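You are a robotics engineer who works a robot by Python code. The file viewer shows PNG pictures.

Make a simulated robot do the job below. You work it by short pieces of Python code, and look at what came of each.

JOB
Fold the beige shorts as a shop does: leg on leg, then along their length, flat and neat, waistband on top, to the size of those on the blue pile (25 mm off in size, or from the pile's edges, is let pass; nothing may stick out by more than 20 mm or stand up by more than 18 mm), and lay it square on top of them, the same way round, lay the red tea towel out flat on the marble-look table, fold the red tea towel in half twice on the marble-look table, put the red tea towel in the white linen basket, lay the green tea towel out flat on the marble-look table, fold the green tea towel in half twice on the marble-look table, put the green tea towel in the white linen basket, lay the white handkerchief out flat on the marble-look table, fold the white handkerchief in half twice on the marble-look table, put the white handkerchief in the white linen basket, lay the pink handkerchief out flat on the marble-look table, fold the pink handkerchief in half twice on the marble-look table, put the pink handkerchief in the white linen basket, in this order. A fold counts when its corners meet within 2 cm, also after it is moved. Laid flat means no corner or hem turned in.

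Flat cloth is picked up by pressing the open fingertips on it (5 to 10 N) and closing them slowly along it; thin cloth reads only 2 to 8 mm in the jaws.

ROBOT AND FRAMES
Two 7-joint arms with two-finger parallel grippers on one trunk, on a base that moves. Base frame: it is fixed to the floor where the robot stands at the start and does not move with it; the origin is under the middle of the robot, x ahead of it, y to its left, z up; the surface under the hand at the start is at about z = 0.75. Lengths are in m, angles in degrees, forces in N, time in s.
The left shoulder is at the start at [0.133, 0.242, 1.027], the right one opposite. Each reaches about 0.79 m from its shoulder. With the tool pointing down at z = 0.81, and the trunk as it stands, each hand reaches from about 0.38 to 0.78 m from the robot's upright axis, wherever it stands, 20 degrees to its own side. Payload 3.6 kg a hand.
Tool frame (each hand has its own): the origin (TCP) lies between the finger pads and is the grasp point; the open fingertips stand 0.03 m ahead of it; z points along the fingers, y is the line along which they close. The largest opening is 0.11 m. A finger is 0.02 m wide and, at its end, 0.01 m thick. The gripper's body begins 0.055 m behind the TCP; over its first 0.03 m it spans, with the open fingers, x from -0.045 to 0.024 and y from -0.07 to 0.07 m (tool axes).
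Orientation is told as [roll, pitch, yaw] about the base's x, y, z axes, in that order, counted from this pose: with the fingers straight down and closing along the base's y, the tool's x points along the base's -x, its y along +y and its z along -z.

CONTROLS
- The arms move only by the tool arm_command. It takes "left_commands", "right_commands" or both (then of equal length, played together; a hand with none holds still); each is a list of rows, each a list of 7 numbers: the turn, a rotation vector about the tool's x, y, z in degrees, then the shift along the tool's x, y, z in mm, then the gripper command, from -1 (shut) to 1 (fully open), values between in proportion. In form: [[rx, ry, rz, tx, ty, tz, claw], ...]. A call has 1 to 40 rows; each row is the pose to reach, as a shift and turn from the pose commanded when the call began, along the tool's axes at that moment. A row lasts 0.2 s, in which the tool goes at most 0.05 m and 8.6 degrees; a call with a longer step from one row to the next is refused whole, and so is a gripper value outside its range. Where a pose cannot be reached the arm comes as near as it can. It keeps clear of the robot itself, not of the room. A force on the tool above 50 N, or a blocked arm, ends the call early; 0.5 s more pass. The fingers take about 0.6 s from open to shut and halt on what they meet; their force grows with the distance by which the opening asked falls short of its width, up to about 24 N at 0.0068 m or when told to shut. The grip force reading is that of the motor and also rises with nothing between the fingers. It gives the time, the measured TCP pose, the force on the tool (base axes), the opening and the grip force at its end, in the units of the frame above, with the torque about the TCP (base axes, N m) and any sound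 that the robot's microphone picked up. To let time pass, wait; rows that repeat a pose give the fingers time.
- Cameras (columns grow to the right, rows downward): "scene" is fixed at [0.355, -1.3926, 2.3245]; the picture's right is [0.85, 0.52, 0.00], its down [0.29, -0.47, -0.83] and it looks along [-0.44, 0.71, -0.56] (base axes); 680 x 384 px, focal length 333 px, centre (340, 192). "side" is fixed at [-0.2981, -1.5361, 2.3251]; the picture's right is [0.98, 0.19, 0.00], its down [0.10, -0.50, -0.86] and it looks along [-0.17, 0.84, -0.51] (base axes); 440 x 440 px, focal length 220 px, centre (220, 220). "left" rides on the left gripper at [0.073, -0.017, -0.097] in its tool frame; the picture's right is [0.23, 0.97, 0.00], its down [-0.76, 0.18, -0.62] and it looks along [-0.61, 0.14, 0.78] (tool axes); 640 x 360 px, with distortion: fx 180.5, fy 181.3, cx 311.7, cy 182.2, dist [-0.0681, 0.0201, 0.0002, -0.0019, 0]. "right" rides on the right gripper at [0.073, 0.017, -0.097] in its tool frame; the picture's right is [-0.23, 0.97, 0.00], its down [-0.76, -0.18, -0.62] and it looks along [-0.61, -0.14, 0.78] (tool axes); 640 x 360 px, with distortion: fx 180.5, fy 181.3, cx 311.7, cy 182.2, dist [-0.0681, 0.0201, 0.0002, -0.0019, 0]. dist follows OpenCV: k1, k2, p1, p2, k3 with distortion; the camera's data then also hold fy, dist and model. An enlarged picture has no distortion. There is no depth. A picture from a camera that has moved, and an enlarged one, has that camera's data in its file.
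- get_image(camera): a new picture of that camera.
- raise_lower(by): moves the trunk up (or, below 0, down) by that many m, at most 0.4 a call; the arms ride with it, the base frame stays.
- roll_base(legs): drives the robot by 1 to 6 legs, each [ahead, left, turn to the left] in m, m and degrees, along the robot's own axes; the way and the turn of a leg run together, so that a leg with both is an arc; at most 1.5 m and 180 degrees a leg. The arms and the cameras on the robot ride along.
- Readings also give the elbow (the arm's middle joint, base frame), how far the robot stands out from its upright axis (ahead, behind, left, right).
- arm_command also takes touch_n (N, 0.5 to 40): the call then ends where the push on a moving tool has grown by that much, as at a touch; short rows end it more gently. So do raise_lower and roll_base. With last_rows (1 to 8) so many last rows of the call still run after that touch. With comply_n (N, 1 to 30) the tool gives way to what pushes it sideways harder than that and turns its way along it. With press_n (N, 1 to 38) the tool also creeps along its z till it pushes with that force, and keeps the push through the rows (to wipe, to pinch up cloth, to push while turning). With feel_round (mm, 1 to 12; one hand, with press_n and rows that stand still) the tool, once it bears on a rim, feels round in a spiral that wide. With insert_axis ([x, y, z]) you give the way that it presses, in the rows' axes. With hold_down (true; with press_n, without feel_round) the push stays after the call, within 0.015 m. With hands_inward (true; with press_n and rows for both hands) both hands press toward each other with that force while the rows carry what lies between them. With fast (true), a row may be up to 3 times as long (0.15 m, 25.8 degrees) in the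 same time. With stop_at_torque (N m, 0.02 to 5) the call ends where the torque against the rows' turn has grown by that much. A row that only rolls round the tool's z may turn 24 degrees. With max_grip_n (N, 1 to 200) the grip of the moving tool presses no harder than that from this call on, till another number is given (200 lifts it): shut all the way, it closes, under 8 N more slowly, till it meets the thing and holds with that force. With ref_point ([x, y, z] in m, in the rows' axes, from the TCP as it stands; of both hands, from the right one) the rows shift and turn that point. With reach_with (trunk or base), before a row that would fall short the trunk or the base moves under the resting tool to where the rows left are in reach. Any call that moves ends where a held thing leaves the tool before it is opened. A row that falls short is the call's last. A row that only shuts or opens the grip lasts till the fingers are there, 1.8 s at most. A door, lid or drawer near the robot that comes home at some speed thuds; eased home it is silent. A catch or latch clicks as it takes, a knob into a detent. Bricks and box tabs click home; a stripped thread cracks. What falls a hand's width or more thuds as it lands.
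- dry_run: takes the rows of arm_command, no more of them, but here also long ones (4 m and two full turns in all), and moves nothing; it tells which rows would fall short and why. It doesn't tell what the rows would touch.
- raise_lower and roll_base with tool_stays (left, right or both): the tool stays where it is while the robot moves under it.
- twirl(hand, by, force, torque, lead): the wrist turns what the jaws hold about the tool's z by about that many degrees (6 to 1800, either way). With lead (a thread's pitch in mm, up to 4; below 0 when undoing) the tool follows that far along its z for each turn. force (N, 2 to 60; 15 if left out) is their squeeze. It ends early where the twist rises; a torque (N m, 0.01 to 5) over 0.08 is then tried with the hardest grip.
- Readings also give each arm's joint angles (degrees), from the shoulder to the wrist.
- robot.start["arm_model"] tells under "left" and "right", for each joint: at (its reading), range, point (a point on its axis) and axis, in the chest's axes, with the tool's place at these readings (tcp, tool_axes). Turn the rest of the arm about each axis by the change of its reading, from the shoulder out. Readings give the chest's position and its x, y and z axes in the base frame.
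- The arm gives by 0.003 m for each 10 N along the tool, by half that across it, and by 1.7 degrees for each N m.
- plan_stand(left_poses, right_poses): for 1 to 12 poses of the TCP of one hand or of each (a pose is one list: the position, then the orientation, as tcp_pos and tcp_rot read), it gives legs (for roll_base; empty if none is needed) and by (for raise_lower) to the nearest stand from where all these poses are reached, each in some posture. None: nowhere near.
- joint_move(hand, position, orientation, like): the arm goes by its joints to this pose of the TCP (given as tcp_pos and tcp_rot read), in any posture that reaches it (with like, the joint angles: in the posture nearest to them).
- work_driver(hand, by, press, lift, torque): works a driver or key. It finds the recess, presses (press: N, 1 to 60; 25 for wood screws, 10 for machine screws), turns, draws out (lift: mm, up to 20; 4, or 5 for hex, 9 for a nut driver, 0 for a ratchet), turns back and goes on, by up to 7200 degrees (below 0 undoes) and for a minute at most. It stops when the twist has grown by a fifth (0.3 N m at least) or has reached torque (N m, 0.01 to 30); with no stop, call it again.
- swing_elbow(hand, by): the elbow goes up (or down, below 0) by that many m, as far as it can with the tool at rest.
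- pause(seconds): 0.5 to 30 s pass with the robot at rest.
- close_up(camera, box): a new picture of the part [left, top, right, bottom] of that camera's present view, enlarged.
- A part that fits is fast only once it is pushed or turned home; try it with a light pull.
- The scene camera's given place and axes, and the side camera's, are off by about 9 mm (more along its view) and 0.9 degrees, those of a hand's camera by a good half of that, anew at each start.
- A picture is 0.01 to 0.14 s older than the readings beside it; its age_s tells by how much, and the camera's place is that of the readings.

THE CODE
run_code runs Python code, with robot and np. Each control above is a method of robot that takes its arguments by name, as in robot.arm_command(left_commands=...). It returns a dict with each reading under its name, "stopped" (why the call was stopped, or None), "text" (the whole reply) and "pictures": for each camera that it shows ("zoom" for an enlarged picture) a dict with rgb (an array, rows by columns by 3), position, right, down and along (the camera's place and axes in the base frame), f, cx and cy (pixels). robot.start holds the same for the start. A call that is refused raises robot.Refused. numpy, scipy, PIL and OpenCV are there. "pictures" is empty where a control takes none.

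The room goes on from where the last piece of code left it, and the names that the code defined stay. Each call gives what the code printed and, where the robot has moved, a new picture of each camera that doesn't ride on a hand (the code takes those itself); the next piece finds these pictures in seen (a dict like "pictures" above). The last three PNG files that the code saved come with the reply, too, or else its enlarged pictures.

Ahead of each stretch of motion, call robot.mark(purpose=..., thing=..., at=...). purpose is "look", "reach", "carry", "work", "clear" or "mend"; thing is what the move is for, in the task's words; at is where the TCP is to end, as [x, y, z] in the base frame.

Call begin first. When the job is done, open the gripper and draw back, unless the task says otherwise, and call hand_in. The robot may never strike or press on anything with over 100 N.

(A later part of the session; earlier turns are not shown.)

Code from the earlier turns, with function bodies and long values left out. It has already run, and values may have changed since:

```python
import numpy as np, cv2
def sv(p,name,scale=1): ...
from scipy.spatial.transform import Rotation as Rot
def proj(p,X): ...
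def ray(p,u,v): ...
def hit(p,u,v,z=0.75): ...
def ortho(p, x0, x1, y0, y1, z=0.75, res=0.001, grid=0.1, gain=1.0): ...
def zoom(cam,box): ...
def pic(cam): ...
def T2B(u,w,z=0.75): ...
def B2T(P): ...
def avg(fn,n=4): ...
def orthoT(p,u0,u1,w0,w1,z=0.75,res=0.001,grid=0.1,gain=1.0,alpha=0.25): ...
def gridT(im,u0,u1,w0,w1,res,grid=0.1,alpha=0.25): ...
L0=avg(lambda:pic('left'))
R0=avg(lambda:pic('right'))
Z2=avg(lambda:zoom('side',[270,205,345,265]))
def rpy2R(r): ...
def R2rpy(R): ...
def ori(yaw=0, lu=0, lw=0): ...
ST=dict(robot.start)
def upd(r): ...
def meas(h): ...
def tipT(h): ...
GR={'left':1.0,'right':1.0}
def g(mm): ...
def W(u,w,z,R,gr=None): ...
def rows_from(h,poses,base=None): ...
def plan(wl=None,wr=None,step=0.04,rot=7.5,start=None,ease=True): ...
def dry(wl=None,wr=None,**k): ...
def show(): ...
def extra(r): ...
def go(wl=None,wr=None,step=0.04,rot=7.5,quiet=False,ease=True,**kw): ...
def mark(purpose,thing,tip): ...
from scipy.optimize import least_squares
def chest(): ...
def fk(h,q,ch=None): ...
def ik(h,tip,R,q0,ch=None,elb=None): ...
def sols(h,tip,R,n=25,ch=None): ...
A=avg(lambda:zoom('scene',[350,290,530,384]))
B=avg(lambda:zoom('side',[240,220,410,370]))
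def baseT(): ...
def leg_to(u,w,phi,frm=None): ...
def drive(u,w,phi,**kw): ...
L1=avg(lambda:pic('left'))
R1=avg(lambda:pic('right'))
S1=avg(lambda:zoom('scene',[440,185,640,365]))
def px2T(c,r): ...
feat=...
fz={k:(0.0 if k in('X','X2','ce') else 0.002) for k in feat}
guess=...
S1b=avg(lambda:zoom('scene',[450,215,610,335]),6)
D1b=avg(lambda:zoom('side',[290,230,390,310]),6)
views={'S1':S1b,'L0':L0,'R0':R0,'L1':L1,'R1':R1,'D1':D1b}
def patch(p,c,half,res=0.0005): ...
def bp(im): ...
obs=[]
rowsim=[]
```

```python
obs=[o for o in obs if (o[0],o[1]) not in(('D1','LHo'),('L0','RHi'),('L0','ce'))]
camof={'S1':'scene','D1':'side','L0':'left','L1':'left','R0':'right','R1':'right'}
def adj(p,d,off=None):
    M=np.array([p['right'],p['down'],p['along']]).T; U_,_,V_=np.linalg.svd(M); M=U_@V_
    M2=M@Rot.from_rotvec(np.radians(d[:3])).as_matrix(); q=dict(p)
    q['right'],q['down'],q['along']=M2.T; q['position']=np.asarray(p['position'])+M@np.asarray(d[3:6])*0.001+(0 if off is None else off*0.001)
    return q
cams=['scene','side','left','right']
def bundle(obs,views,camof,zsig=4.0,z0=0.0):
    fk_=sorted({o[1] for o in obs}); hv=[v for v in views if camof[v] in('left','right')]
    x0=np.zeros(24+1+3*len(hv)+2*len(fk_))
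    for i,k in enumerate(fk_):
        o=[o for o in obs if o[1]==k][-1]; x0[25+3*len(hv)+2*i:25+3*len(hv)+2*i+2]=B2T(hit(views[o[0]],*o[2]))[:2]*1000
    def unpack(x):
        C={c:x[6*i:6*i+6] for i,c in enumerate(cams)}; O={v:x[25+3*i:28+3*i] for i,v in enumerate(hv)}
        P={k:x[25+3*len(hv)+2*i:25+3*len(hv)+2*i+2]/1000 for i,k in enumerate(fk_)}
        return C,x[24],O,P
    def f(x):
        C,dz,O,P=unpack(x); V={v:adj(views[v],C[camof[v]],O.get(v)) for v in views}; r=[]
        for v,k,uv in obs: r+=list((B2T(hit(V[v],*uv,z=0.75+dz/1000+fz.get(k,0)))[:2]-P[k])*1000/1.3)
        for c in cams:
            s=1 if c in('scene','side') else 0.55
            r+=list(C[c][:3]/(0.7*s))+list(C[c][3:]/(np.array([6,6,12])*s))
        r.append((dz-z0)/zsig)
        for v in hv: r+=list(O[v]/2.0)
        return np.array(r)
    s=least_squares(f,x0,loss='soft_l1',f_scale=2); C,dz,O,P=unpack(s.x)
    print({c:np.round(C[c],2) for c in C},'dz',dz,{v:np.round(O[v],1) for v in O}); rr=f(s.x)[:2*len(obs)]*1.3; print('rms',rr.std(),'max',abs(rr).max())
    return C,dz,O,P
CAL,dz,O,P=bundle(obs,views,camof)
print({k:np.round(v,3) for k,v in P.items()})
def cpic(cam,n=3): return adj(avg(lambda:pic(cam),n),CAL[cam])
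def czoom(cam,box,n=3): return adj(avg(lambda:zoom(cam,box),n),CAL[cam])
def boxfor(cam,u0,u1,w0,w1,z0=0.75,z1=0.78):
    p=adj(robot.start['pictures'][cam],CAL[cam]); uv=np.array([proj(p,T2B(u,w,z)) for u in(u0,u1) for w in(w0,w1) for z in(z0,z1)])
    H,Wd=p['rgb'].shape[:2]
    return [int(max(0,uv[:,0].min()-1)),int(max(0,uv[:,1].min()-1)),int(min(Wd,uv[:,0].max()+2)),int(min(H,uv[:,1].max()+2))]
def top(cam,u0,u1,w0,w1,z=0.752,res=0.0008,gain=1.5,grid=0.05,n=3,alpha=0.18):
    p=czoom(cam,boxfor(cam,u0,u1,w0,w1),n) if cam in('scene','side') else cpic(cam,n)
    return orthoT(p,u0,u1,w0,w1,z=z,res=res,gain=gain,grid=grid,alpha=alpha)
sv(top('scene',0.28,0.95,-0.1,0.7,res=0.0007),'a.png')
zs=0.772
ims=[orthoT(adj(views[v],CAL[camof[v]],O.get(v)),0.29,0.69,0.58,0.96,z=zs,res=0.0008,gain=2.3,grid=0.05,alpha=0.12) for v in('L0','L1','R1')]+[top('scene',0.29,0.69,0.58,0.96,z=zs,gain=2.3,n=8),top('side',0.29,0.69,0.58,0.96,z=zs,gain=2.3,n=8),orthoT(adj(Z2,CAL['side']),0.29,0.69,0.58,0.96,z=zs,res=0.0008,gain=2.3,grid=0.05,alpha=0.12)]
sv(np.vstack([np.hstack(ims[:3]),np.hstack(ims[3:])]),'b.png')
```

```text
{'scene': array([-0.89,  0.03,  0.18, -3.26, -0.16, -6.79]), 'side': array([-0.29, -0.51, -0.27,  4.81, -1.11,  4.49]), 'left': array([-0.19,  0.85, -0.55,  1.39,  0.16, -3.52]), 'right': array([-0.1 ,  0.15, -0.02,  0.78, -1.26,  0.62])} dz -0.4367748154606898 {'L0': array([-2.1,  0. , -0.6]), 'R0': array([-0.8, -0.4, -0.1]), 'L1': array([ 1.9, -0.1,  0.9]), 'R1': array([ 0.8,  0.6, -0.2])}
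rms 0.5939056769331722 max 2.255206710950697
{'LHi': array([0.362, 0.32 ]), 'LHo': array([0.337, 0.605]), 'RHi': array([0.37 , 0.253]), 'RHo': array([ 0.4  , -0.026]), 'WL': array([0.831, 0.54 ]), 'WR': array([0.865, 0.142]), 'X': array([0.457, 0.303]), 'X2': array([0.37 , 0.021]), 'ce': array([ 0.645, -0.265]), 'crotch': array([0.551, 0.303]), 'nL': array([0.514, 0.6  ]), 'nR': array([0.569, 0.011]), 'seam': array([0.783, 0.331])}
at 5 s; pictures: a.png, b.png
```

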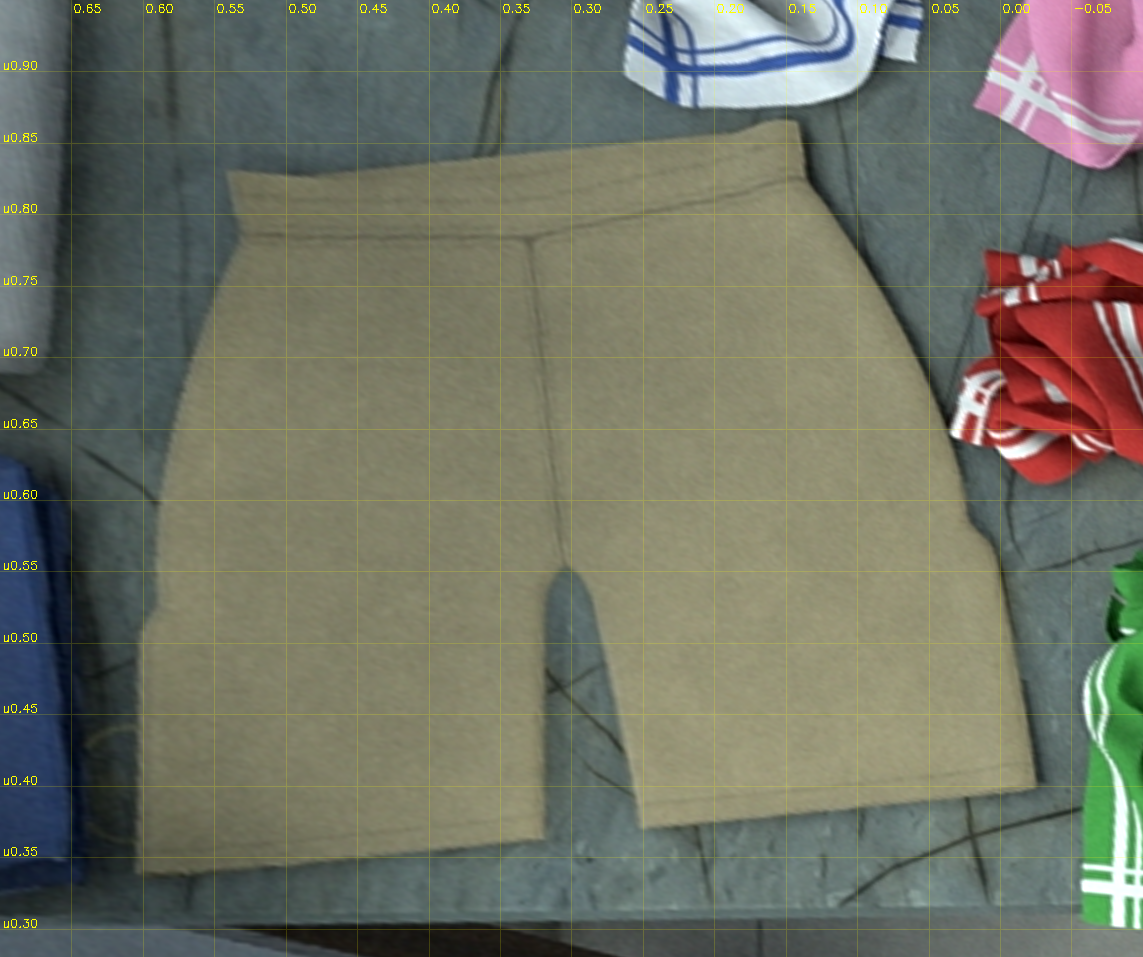

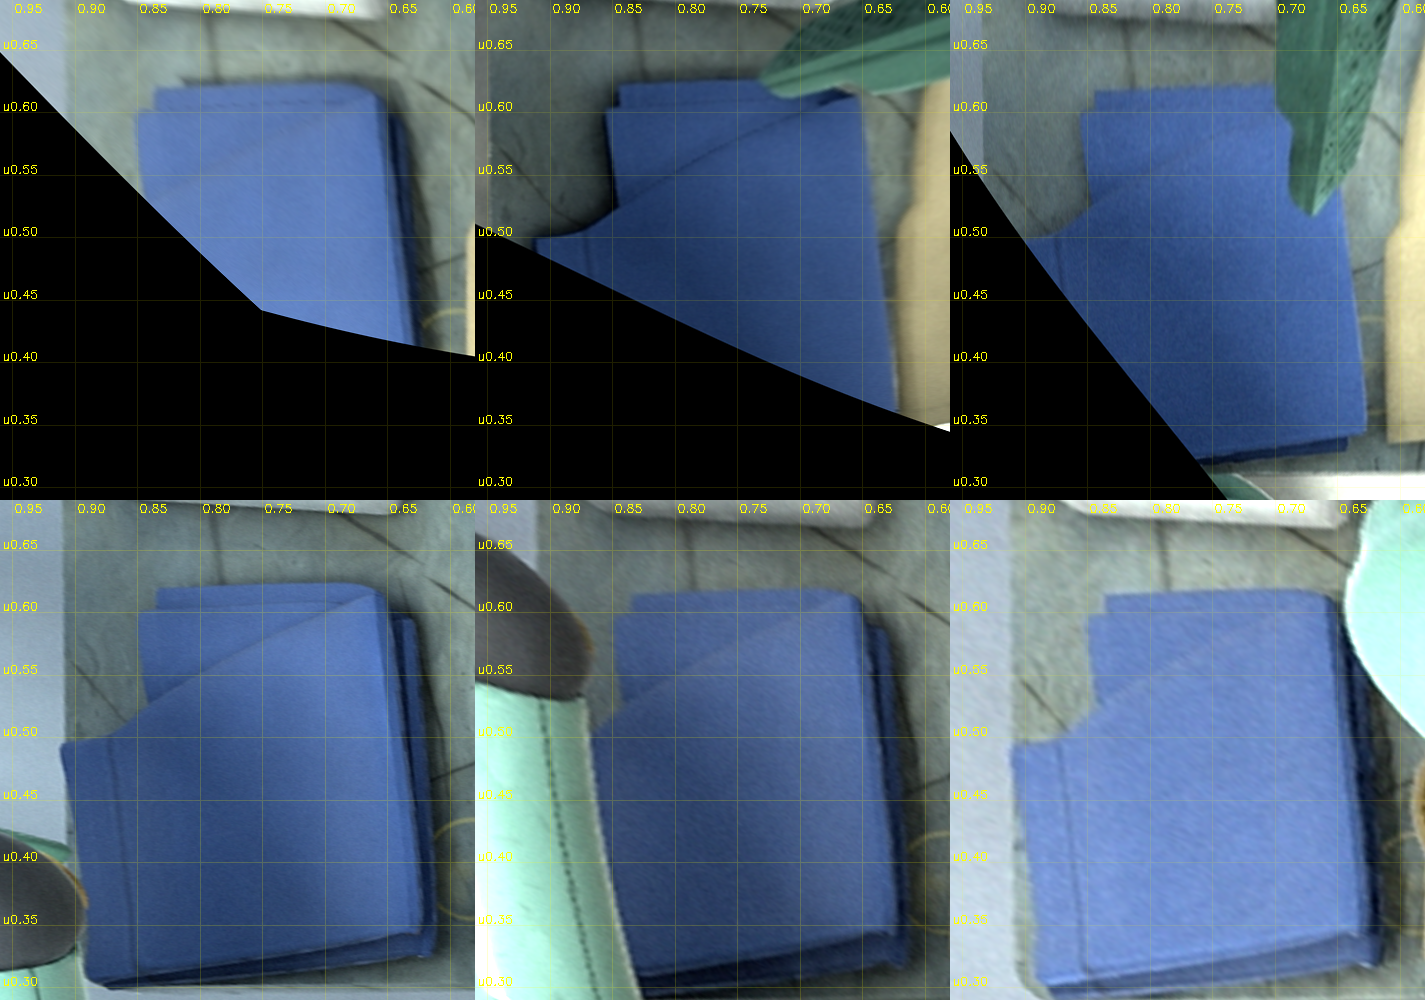

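```python
def chest_at(u,w,phi,dz=0):
    Rz=Rot.from_euler('z',phi+20,degrees=True).as_matrix()
    return T2B(u,w,0)+Rz@np.array(robot.start['chest position'])+[0,0,dz],Rz@np.array(robot.start['chest axes']).T
ch=chest_at(0,0,0)
for tip in[(0.55,0.15,0.76),(0.42,0.1,0.76),(0.7,0.15,0.76),(0.5,0.2,1.0)]:
  for yaw in(-90,-45,0,45,90):
    s=''
    for q0 in([110,40,-90,90,-110,100,-140],[110,40,-90,90,120,-100,90]):
        q,e,er,pts=ik('left',T2B(*tip),ori(yaw),np.array(q0,float),ch,elb=T2B(0.35,0.45,1.10))
        s+='%s e%.3f/%.0f elb%s | '%(np.round(q),e,er,np.round(B2T(pts[3]),2))
    print(tip,yaw,s)
def lean(yaw,a,side=0):
    y=np.radians(yaw); return ori(yaw,a*np.cos(y)-side*np.sin(y),a*np.sin(y)+side*np.cos(y))
for yaw in (5,-15):
  r=dry([W(0.80,0.52,0.86,lean(yaw,22),g(40)),W(0.812,0.51,0.755,lean(yaw,22))],[W(0.354,0.58,0.86,ori(5),g(40)),W(0.354,0.58,0.755,ori(5))])
sols('left',T2B(0.80,0.52,0.85),lean(0,22))
```

```text
(0.55, 0.15, 0.76) -90 [ 142.   17. -146.  119. -115.   42. -171.] e0.034/20 elb[0.4  0.32 1.18] | [ 121.   32. -115.  100.  121.  -83.   -1.] e0.000/0 elb[0.41 0.38 1.07] | 
(0.55, 0.15, 0.76) -45 [ 136.   23. -137.  105.  -90.   59. -171.] e0.008/5 elb[0.4  0.34 1.15] | [ 121.   32. -115.  100.  121.  -83.   44.] e0.000/0 elb[0.41 0.38 1.07] | 
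(0.55, 0.15, 0.76) 0 [ 121.   32. -115.  100. -107.   83. -139.] e0.000/0 elb[0.41 0.38 1.07] | [ 121.   32. -115.  100.  121.  -83.   89.] e0.000/0 elb[0.41 0.38 1.07] | 
(0.55, 0.15, 0.76) 45 [ 121.   32. -115.  100. -107.   83.  -94.] e0.000/0 elb[0.41 0.38 1.07] | [ 121.   32. -115.  100.  121.  -83.  134.] e0.000/0 elb[0.41 0.38 1.07] | 
(0.55, 0.15, 0.76) 90 [ 121.   32. -115.  100. -107.   83.  -49.] e0.000/0 elb[0.41 0.38 1.07] | [ 131.   26. -130.  100.  127.  -69.  171.] e0.000/0 elb[0.41 0.36 1.12] | 
(0.42, 0.1, 0.76) -90 [ 152.    4. -146.  132.  -94.   31. -171.] e0.011/6 elb[0.38 0.25 1.22] | [ 120.   30. -112.  126.  113.  -84.   29.] e0.000/0 elb[0.41 0.37 1.07] | 
(0.42, 0.1, 0.76) -45 [ 120.   30. -112.  126. -116.   84. -155.] e0.000/0 elb[0.41 0.37 1.07] | [ 120.   30. -112.  126.  113.  -84.   74.] e0.000/0 elb[0.41 0.37 1.07] | 
(0.42, 0.1, 0.76) 0 [ 120.   30. -112.  126. -116.   84. -110.] e0.000/0 elb[0.41 0.37 1.07] | [ 120.   30. -112.  126.  113.  -84.  119.] e0.000/0 elb[0.41 0.37 1.07] | 
(0.42, 0.1, 0.76) 45 [ 120.   30. -112.  126. -116.   84.  -65.] e0.000/0 elb[0.41 0.37 1.07] | [ 120.   30. -112.  126.  113.  -84.  164.] e0.000/0 elb[0.41 0.37 1.07] | 
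(0.42, 0.1, 0.76) 90 [ 120.   30. -112.  126. -116.   84.  -20.] e0.000/0 elb[0.41 0.37 1.07] | [ 152.    5. -146.  123.  135.  -37.  171.] e0.007/4 elb[0.38 0.25 1.22] | 
(0.7, 0.15, 0.76) -90 [ 133.   16. -146.   96. -120.   34. -171.] e0.048/34 elb[0.42 0.31 1.13] | [ 111.   11. -111.   45.  134.  -93.  -30.] e0.000/0 elb[0.44 0.28 1.03] | 
(0.7, 0.15, 0.76) -45 [ 130.   14. -139.   81.  -90.   53. -171.] e0.032/20 elb[0.43 0.3  1.12] | [ 111.   11. -111.   45.  134.  -93.   15.] e0.000/0 elb[0.44 0.28 1.03] | 
(0.7, 0.15, 0.76) 0 [ 116.   11. -121.   50.  -90.   85. -171.] e0.003/2 elb[0.44 0.28 1.05] | [ 111.   11. -111.   45.  134.  -93.   60.] e0.000/0 elb[0.44 0.28 1.03] | 
(0.7, 0.15, 0.76) 45 [ 111.   11. -111.   45. -101.   93. -131.] e0.000/0 elb[0.44 0.28 1.03] | [ 111.   11. -111.   45.  134.  -93.  105.] e0.000/0 elb[0.44 0.28 1.03] | 
(0.7, 0.15, 0.76) 90 [ 111.   11. -111.   45. -101.   93.  -86.] e0.000/0 elb[0.44 0.28 1.03] | [ 111.   11. -111.   45.  134.  -93.  150.] e0.000/0 elb[0.44 0.28 1.03] | 
(0.5, 0.2, 1.0) -90 [ 169.   34. -134.  137. -108.   61. -171.] e0.092/37 elb[0.28 0.4  1.25] | [ 132.   43.  -85.  104.  163. -135.   25.] e0.000/0 elb[0.36 0.43 1.13] | 
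(0.5, 0.2, 1.0) -45 [ 162.   41. -121.  120.  -90.   89. -171.] e0.039/18 elb[0.29 0.43 1.22] | [ 132.   43.  -85.  104.  163. -135.   70.] e0.000/0 elb[0.36 0.43 1.13] | 
(0.5, 0.2, 1.0) 0 [ 127.   43.  -78.  104. -126.  142. -170.] e0.000/0 elb[0.37 0.43 1.11] | [ 132.   43.  -85.  104.  163. -135.  115.] e0.000/0 elb[0.36 0.43 1.13] | 
(0.5, 0.2, 1.0) 45 [ 127.   43.  -78.  104. -126.  142. -125.] e0.000/0 elb[0.37 0.43 1.11] | [ 132.   43.  -85.  104.  163. -135.  160.] e0.000/0 elb[0.36 0.43 1.13] | 
(0.5, 0.2, 1.0) 90 [ 127.   43.  -78.  104. -126.  142.  -80.] e0.000/0 elb[0.37 0.43 1.11] | [ 164.   36. -127.  104.  162. -100.  171.] e0.000/0 elb[0.3  0.41 1.24] | 
dry 19 rows: left hand would fall short: row 2, 3, 4, 5, 6, 7, 8, 9, 10, 11, 12, 13, 14, 15, 16, 17, 18, 19 (row 2: the arm would meet the other arm; short by 0.043 m and 3.0 degrees; another posture of the arm reaches the last pose; with reach_with the robot looks for a place from which the rows are in reach)
dry 19 rows: left hand would fall short: row 2, 3, 4, 5, 6, 7, 8, 9, 10, 11, 12, 13, 14, 15, 16, 17, 18, 19 (row 2: the arm would meet the other arm; short by 0.044 m and 2.0 degrees; another posture of the arm reaches the last pose; with reach_with the robot looks for a place from which the rows are in reach)
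[ 132.    8. -146.   52.  -78.   72. -130.] elb [0.57 0.76 1.13]
[ 119.   18. -110.   52.  115.  -92.  102.] elb [0.6  0.78 1.08]
[  93.   11.  -43.   52.  163.  127. -166.] elb [0.58 0.76 0.97]
[  93.   11.  -43.   52.  163.  127. -166.] elb [0.58 0.76 0.97]
[  86.  -12.   11.   52.   14. -126.   77.] elb [0.51 0.69 0.94]
[ 87. -15.  17.  52. 101. 123. 168.] elb [0.5  0.68 0.94]
[  87.  -15.   18.   52.    6. -123.   73.] elb [0.5  0.68 0.94]
[  88.  -17.   23.   52.   -1. -120.   69.] elb [0.5  0.67 0.95]
[  88.  -18.   24.   52.   -3. -120.   68.] elb [0.49 0.67 0.95]
[ 89. -18.  26.  52.  94. 119. 167.] elb [0.49 0.67 0.95]
[  91.  -22.   36.   52.  -17. -114.   61.] elb [0.48 0.66 0.96]
[  91.  -22.   36.   52.  -17. -114.   61.] elb [0.48 0.66 0.96]
[  91.  -22.   36.   52.  -17. -114.   61.] elb [0.48 0.66 0.96]
[  91.  -22.   36.   52.  -17. -114.   61.] elb [0.48 0.66 0.96]
[  91.  -22.   36.   52.  -17. -114.   61.] elb [0.48 0.66 0.96]
[ 91. -22.  36.  52.  88. 114. 167.] elb [0.48 0.66 0.96]
[ 132.  -21.  146.   52. -134.  -62.   50.] elb [0.48 0.67 1.12]
at 5 s; pictures: scene, side
```

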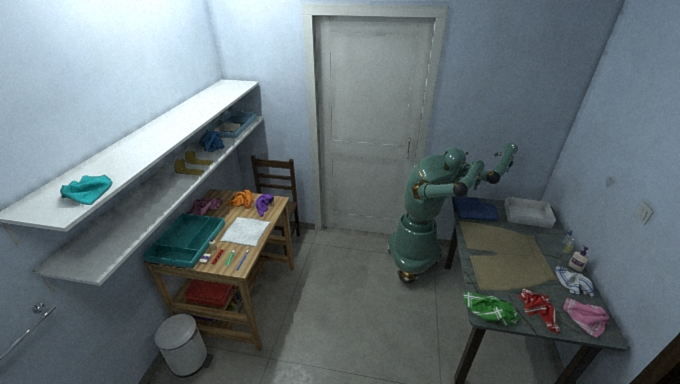

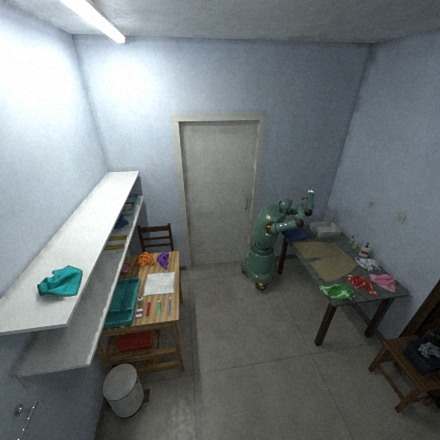

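```python
def jpose(tip,R): return [float(x) for x in T2B(*tip)-0.03*R[:,2]],[float(x) for x in R2rpy(R)]
tipL=(0.775,0.515,0.90); RL=lean(0,22)
q1,e,er,pts=ik('left',T2B(*tipL),RL,np.array([119,18,-100,52,-105,92,-130.]))
print(np.round(q1),e,er,B2T(pts[3]))
q0=np.array(ST['left_joint angles'])
for s in np.linspace(0,1,9):
    p,R,pts=fk('left',q0+(q1-q0)*s); print(np.round(B2T(p+0.03*R[:,2]),2),np.round(B2T(pts[3]),2),np.round(B2T(pts[5]),2))
mark('reach','beige shorts',(0.356,0.577,0.83))
go(None,[W(0.356,0.577,0.83,ori(5),g(40))])
```

```text
[ 127.   17. -113.   57. -117.   96. -132.] 2.95723492320415e-08 1.1808079546590865e-05 [0.5894961  0.78525919 1.11317218]
[0.63 0.9  1.01] [0.49 0.67 1.12] [0.63 0.9  1.23]
[0.57 0.97 1.13] [0.51 0.69 1.13] [0.58 0.88 1.33]
[0.46 0.97 1.24] [0.52 0.7  1.14] [0.51 0.82 1.4 ]
[0.34 0.89 1.31] [0.52 0.71 1.14] [0.46 0.74 1.42]
[0.26 0.74 1.31] [0.53 0.72 1.14] [0.43 0.64 1.4 ]
[0.27 0.56 1.22] [0.55 0.73 1.14] [0.45 0.56 1.35]
[0.38 0.44 1.09] [0.56 0.75 1.13] [0.51 0.5  1.27]
[0.57 0.42 0.97] [0.57 0.76 1.12] [0.59 0.48 1.18]
[0.78 0.52 0.9 ] [0.59 0.79 1.11] [0.69 0.52 1.1 ]
  >> right joints allow a turn about the tool's z of: [350.0, -30.0]
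left tip [0.627  0.9037 1.0138] rot [0.1, 0.0, -19.4] F [0.3, 0.1, 0.1] w 0.11 gf 0.1 elb [0.495 0.675 1.116] q [122.9, -19.6, 62.7, 115.4, 4.2, 145.4, 16.8]
right tip [0.3557 0.5773 0.8301] rot [0.1, 0.1, 24.9] F [0.3, -0.2, 0.2] w 0.04 gf 0.0 elb [0.227 0.322 1.095] q [121.6, 12.6, -96.5, 122.1, -109.9, 96.0, -144.8]
t 7.7 base [0.065 0.817] -39.1 chest [0.154 0.743 1.034] stopped None
at 8 s; pictures: scene, side
```

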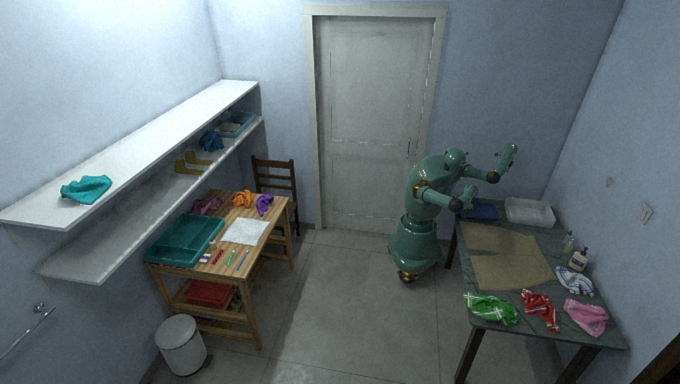

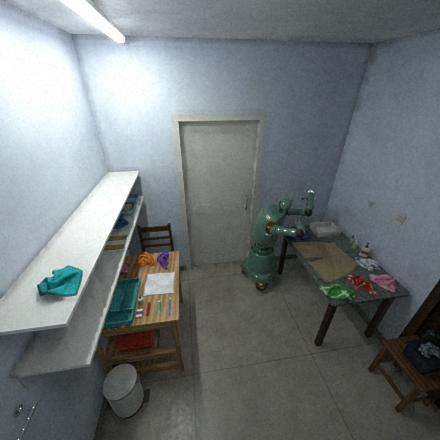

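```python
r=dry([W(0.775,0.515,0.88,RL,g(40)),W(0.812,0.51,0.755,RL)],None)
Rr=cpic('right'); sv(Rr,'a.png',2)
sv(orthoT(Rr,0.29,0.69,0.45,0.96,z=0.752,res=0.0006,gain=1.8,grid=0.05,alpha=0.12),'b.png')
```

```text
dry 19 rows: left hand would fall short: row 2, 3, 4, 5, 6, 7, 8, 9, 10, 11, 12, 13, 14, 15, 16, 17, 18, 19 (row 2: joint 2, 6 at its end (1 is at the shoulder); short by 0.022 m and 1.0 degrees; another posture of the arm reaches the last pose; with reach_with the robot looks for a place from which the rows are in reach)
at 8 s; pictures: scene, side, a.png, b.png
```

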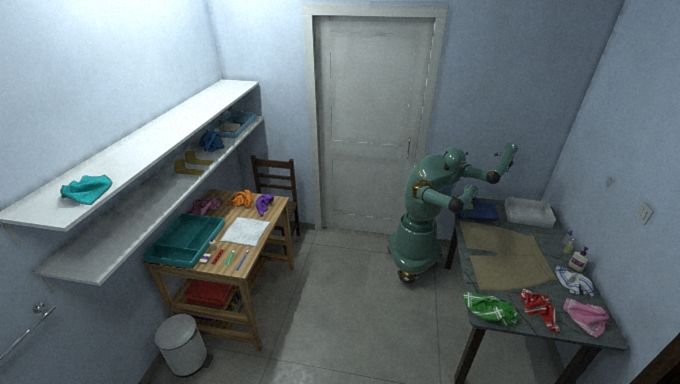

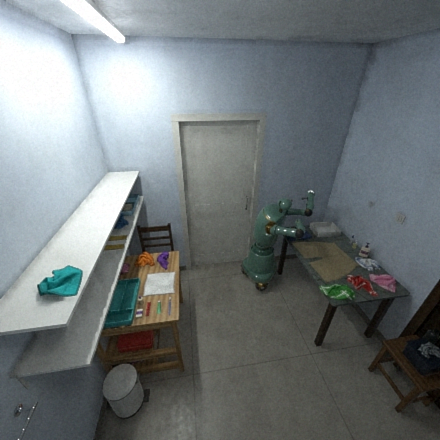

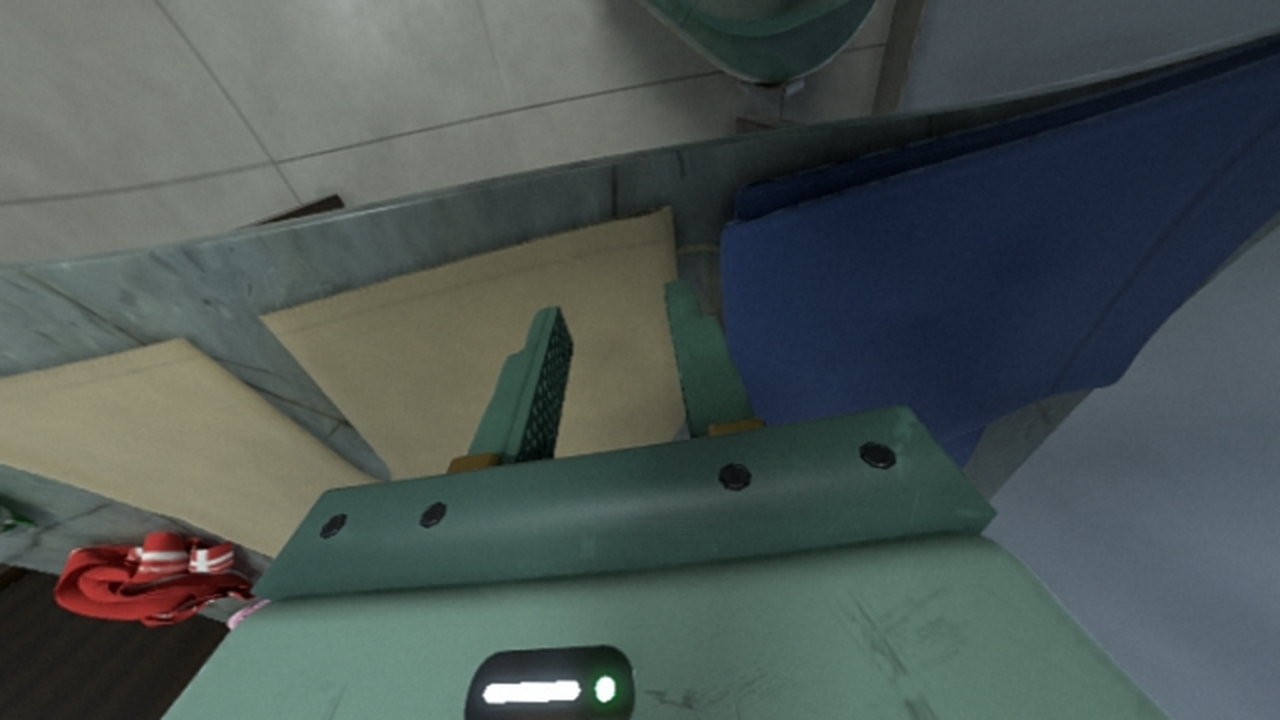

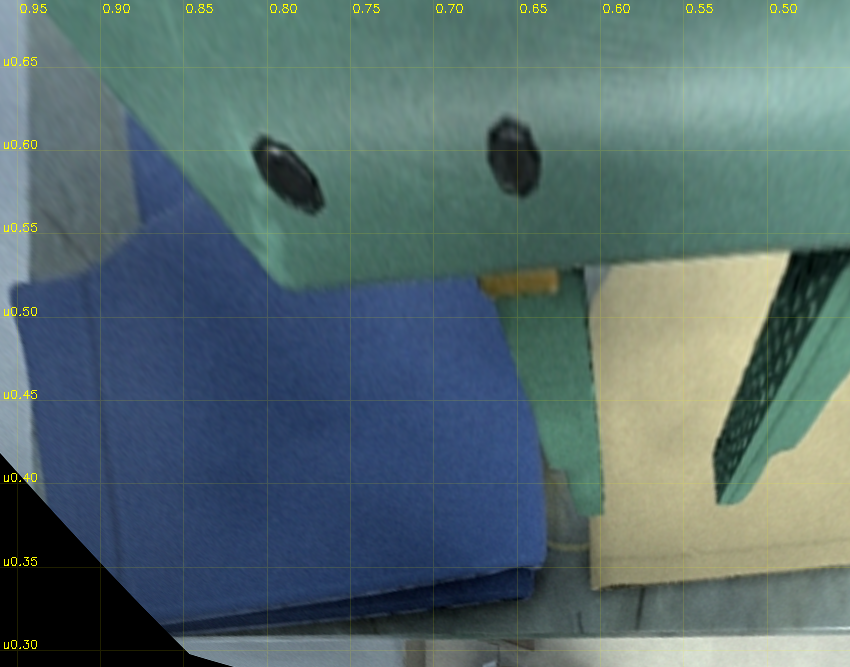

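```python
mark('reach','beige shorts',tipL)
p,o=jpose(tipL,RL)
try:
    r=upd(robot.joint_move(hand='left',position=p,orientation=o,like=[float(x) for x in q1])); extra(r); show()
    Ll=cpic('left'); sv(Ll,'a.png',2)
    sv(orthoT(Ll,0.6,1.0,0.3,0.8,z=0.752,res=0.0006,gain=1.8,grid=0.05,alpha=0.12),'b.png')
except robot.Refused as e: print(e)
```

```text
left tip [0.7749 0.5154 0.9001] rot [-0.2, -21.9, 19.9] F [0.0, 0.4, -0.4] w 0.11 gf 0.1 elb [0.588 0.786 1.116] q [127.6, 17.0, -114.1, 57.4, -114.9, 95.3, -131.7]
right tip [0.356  0.5775 0.8307] rot [0.1, 0.1, 24.8] F [0.3, 0.1, -0.2] w 0.04 gf 0.0 elb [0.227 0.322 1.095] q [121.7, 12.6, -96.4, 122.1, -109.8, 96.1, -144.9]
t 13.7 base [0.065 0.817] -39.1 chest [0.154 0.743 1.034] stopped None
at 14 s; pictures: scene, side, a.png, b.png
```

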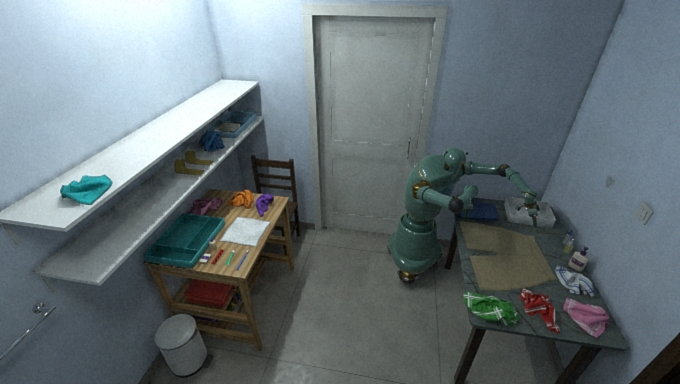

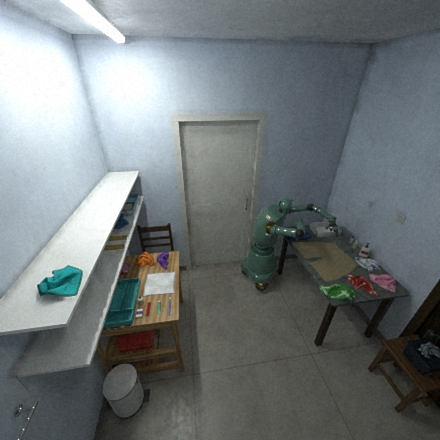

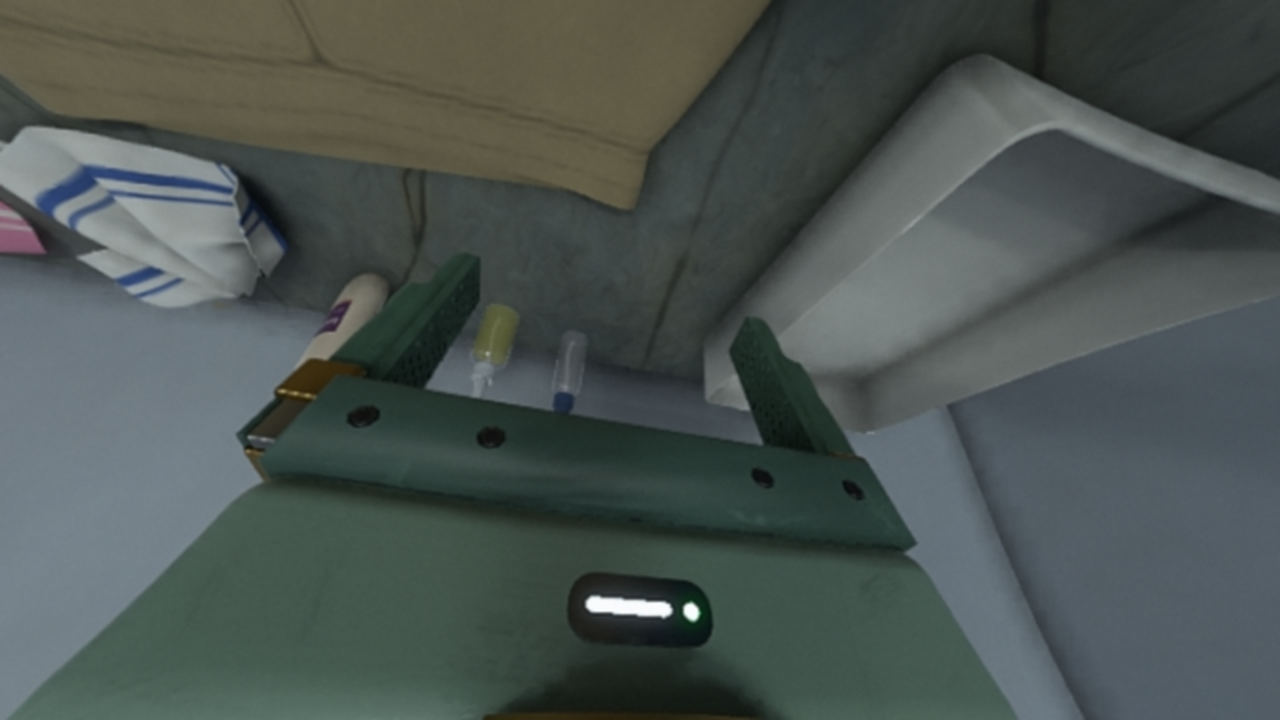

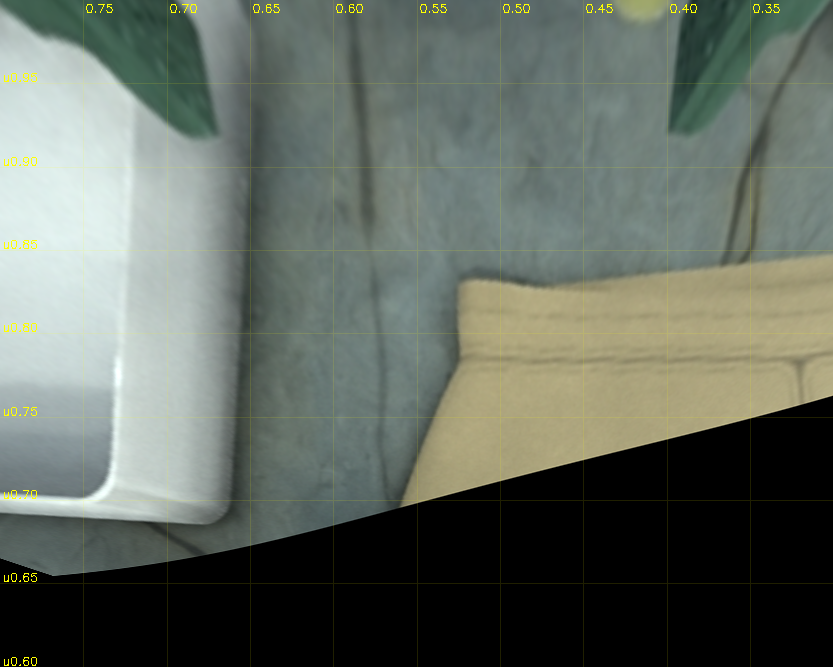

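```python
mark('reach','beige shorts',(0.812,0.496,0.755))
go([W(0.803,0.498,0.81,RL,g(42)),W(0.808,0.496,0.772,RL)],[W(0.356,0.577,0.795,ori(5),g(42)),W(0.356,0.577,0.764,ori(5))],step=[0.04,0.025])
def still(hs,grips,**kw):
    r=upd(robot.arm_command(**{h+'_commands':[[0,0,0,0,0,0,float(x)] for x in grips] for h in hs},**kw)); extra(r)
    for h in hs: GR[h]=float(grips[-1])
    return r
r=still(['left','right'],[g(42)]*6,press_n=7); show()
sv(np.vstack([zoom('left',[200,60,440,200])['rgb'],zoom('right',[200,60,440,200])['rgb']]),'a.png',1.5)
```

```text
>> left joints allow a turn about the tool's z of: [40.0, -310.0] | right joints allow a turn about the tool's z of: [340.0, -30.0]
left tip [0.8083 0.496  0.7712] rot [0.2, -22.2, 20.0] F [0.2, 0.1, -0.2] w 0.0416 gf 0.0 elb [0.575 0.739 1.026] q [110.3, 8.6, -113.4, 36.3, -115.0, 82.3, -133.4]
right tip [0.3562 0.5768 0.7636] rot [0.2, -0.3, 25.4] F [0.2, 0.1, -0.2] w 0.043 gf 0.1 elb [0.236 0.322 1.052] q [114.3, 11.5, -103.5, 121.9, -118.8, 91.0, -141.3]
t 15.2 base [0.065 0.817] -39.1 chest [0.154 0.743 1.033] stopped None
  >> left_mean force: [-0.7, 0.22, 2.3] | right_mean force: [0.17, 0.07, 0.16] | left joints allow a turn about the tool's z of: [30.0, -310.0] | right joints allow a turn about the tool's z of: [340.0, -40.0]
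left tip [0.8126 0.4954 0.7612] rot [-0.1, -22.2, 20.1] F [-2.2, 0.4, 6.8] w 0.0414 gf 0.1 elb [0.571 0.732 1.015] q [108.3, 7.1, -112.9, 31.9, -114.4, 80.8, -135.3]
right tip [0.3553 0.577  0.7515] rot [0.1, -0.3, 25.4] F [-0.2, 0.1, 1.3] w 0.0419 gf 0.0 elb [0.237 0.322 1.045] q [113.0, 11.2, -105.0, 121.5, -120.3, 89.9, -140.6]
t 16.9 base [0.065 0.817] -39.1 chest [0.152 0.743 1.033] stopped None
at 17 s; pictures: scene, side, a.png
```

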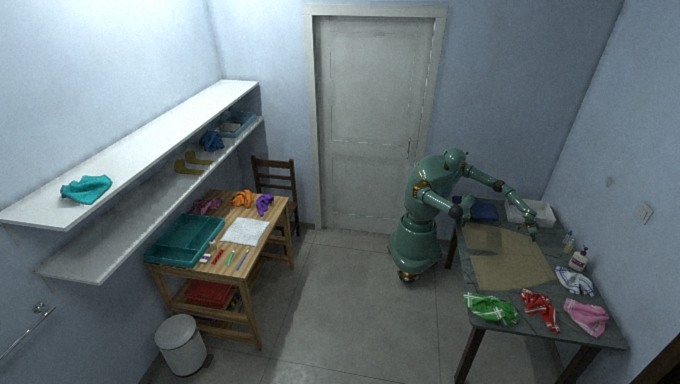

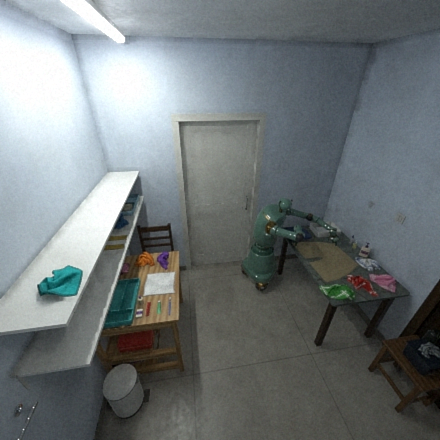

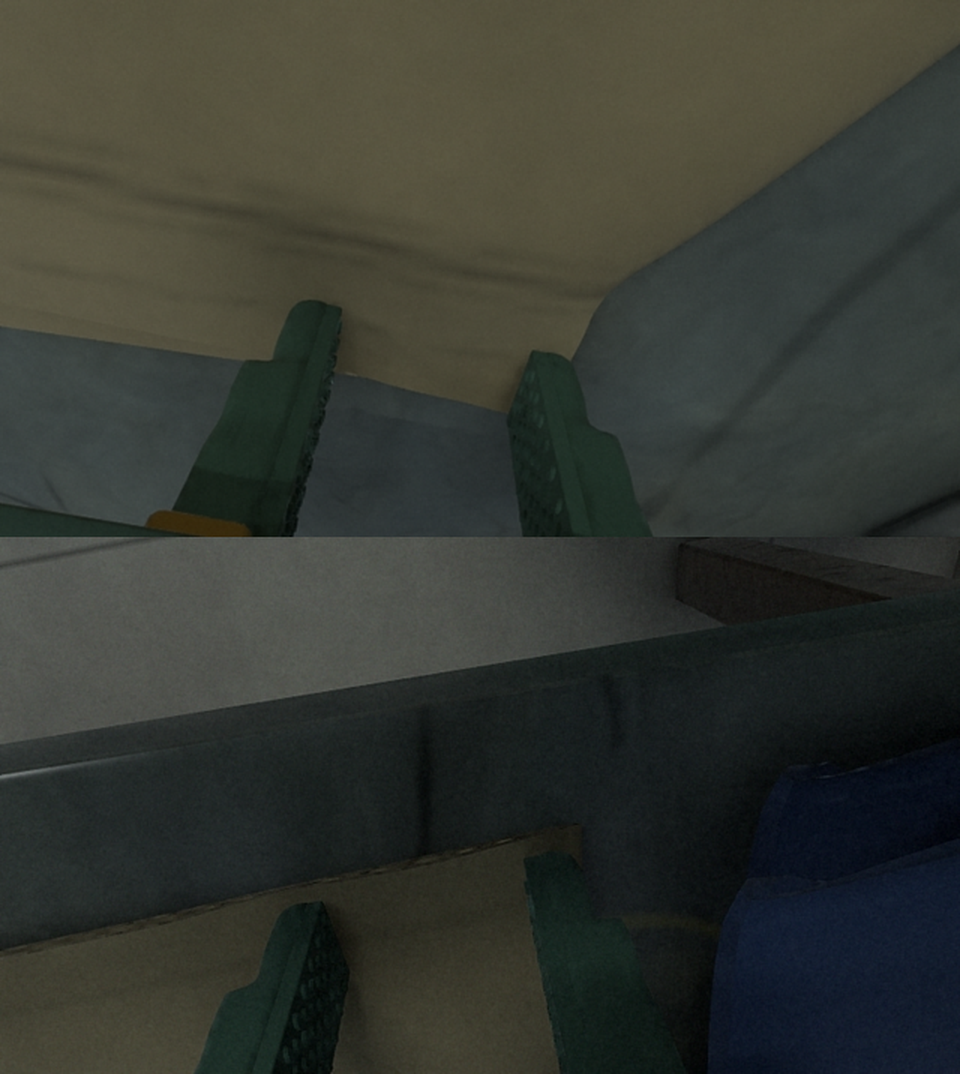

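```python
def handviews(name='a.png',gain=1.6):
    sv(np.clip(np.vstack([zoom('left',[170,30,470,200])['rgb'],zoom('right',[170,30,470,200])['rgb']])*gain,0,255),name,1.4)
r=still(['left','right'],[g(42)]*3+[g(x) for x in (36,30,24,18,12,6,0,0,0)],press_n=7); show()
handviews()
```

```text
>> left_mean force: [-0.83, -0.99, 7.04] | right_mean force: [1.24, 0.81, 6.93] | left joints allow a turn about the tool's z of: [30.0, -310.0] | right joints allow a turn about the tool's z of: [340.0, -40.0]
left tip [0.8132 0.4957 0.7617] rot [0.1, -22.2, 20.3] F [-0.6, -1.1, 7.1] w 0.0085 gf 24.3 elb [0.569 0.731 1.015] q [108.3, 6.7, -113.0, 30.9, -114.2, 81.2, -135.7]
right tip [0.3557 0.577  0.7506] rot [-0.2, -0.4, 25.3] F [1.3, 1.3, 7.4] w 0.0067 gf 10.3 elb [0.239 0.323 1.045] q [113.2, 10.9, -105.2, 121.5, -120.6, 89.9, -140.1]
t 25.5 base [0.065 0.817] -39.1 chest [0.153 0.743 1.033] stopped None
at 26 s; pictures: scene, side, a.png
```

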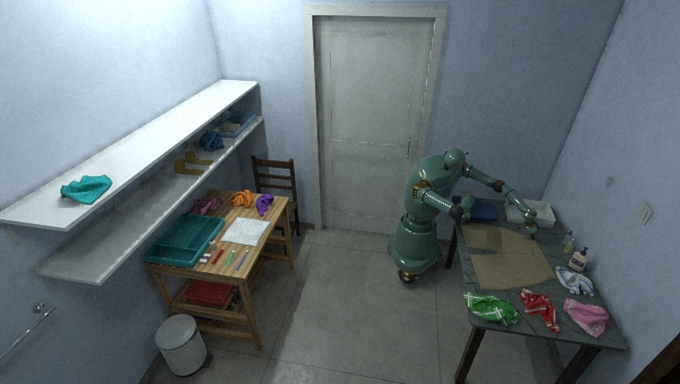

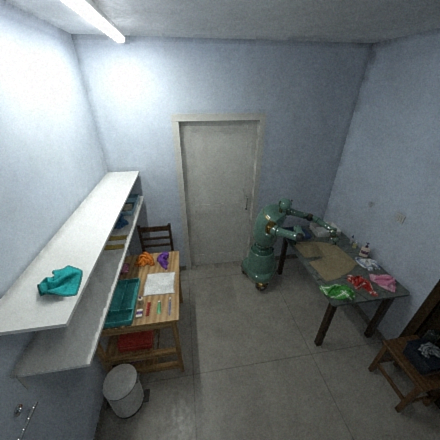

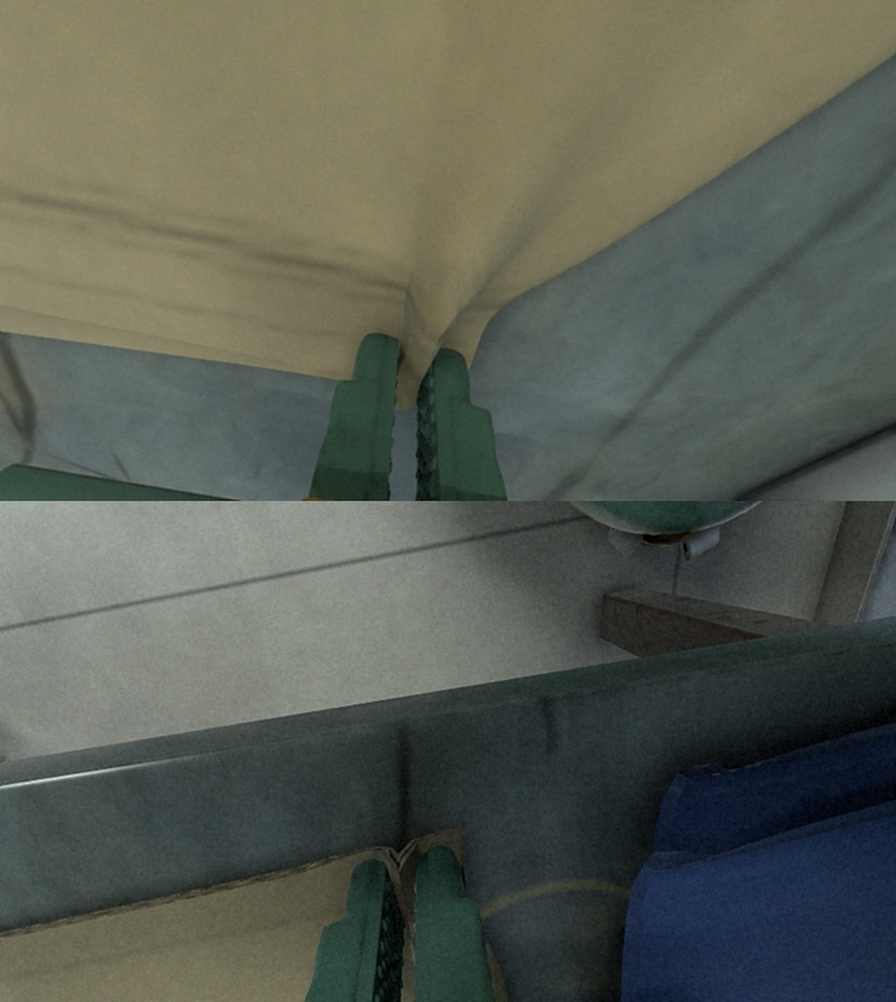

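```python
sv(top('scene',0.28,0.95,-0.1,0.7,res=0.001,z=0.755),'b.png')
AX=np.radians(6.0); C0=np.array([0.3685,0.2895+0.008])
def SH(a,b): return (C0[0]+a*np.cos(AX)-b*np.sin(AX),C0[1]+a*np.sin(AX)+b*np.cos(AX))
aL,aR=0.4636,0.019
wl=[W(*SH(aL,0.138),0.795,RL),W(*SH(aL,0.10),0.845,RL)]
wr=[W(*SH(aR,0.255),0.82,ori(5)),W(*SH(aR,0.195),0.915,ori(5))]
r=dry(wl,wr,step=0.025)
if 'short' not in r['text'] or True:
    mark('work','beige shorts',(*SH(aR,0.195),0.915))
    go(wl,wr,step=0.025)
    handviews()
    sv(czoom('scene',[450,170,600,320]),'c.png',2)
```

```text
dry 9 rows: left hand would fall short: row 5, 6, 7, 8, 9 (row 5: the arm is stretched; short by 0.011 m and 0.0 degrees; the last pose is in reach with the trunk moved by -0.1 m; with reach_with the robot looks for a place from which the rows are in reach)
  >> left hand out of reach, approached as far as the arm can: row 5 (row 5: the arm is stretched; short by 0.011 m and 0.0 degrees) | left joints allow a turn about the tool's z of: [20.0, -320.0] | right joints allow a turn about the tool's z of: [360.0, -20.0]
left tip [0.8155 0.4816 0.796 ] rot [0.2, -21.8, 19.8] F [-0.7, 0.0, -1.0] w 0.0084 gf 23.6 elb [0.538 0.695 1.016] q [108.5, -2.0, -113.9, 13.0, -109.7, 85.6, -148.5]
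right tip [0.3635 0.5389 0.8447] rot [0.3, 0.3, 25.2] F [0.5, 0.3, -0.6] w 0.0066 gf 9.9 elb [0.201 0.303 1.107] q [124.3, 18.3, -97.5, 120.2, -107.0, 96.5, -153.4]
t 27.5 base [0.065 0.817] -39.1 chest [0.153 0.742 1.033] stopped None
at 28 s; pictures: scene, side, b.png, a.png, c.png
```

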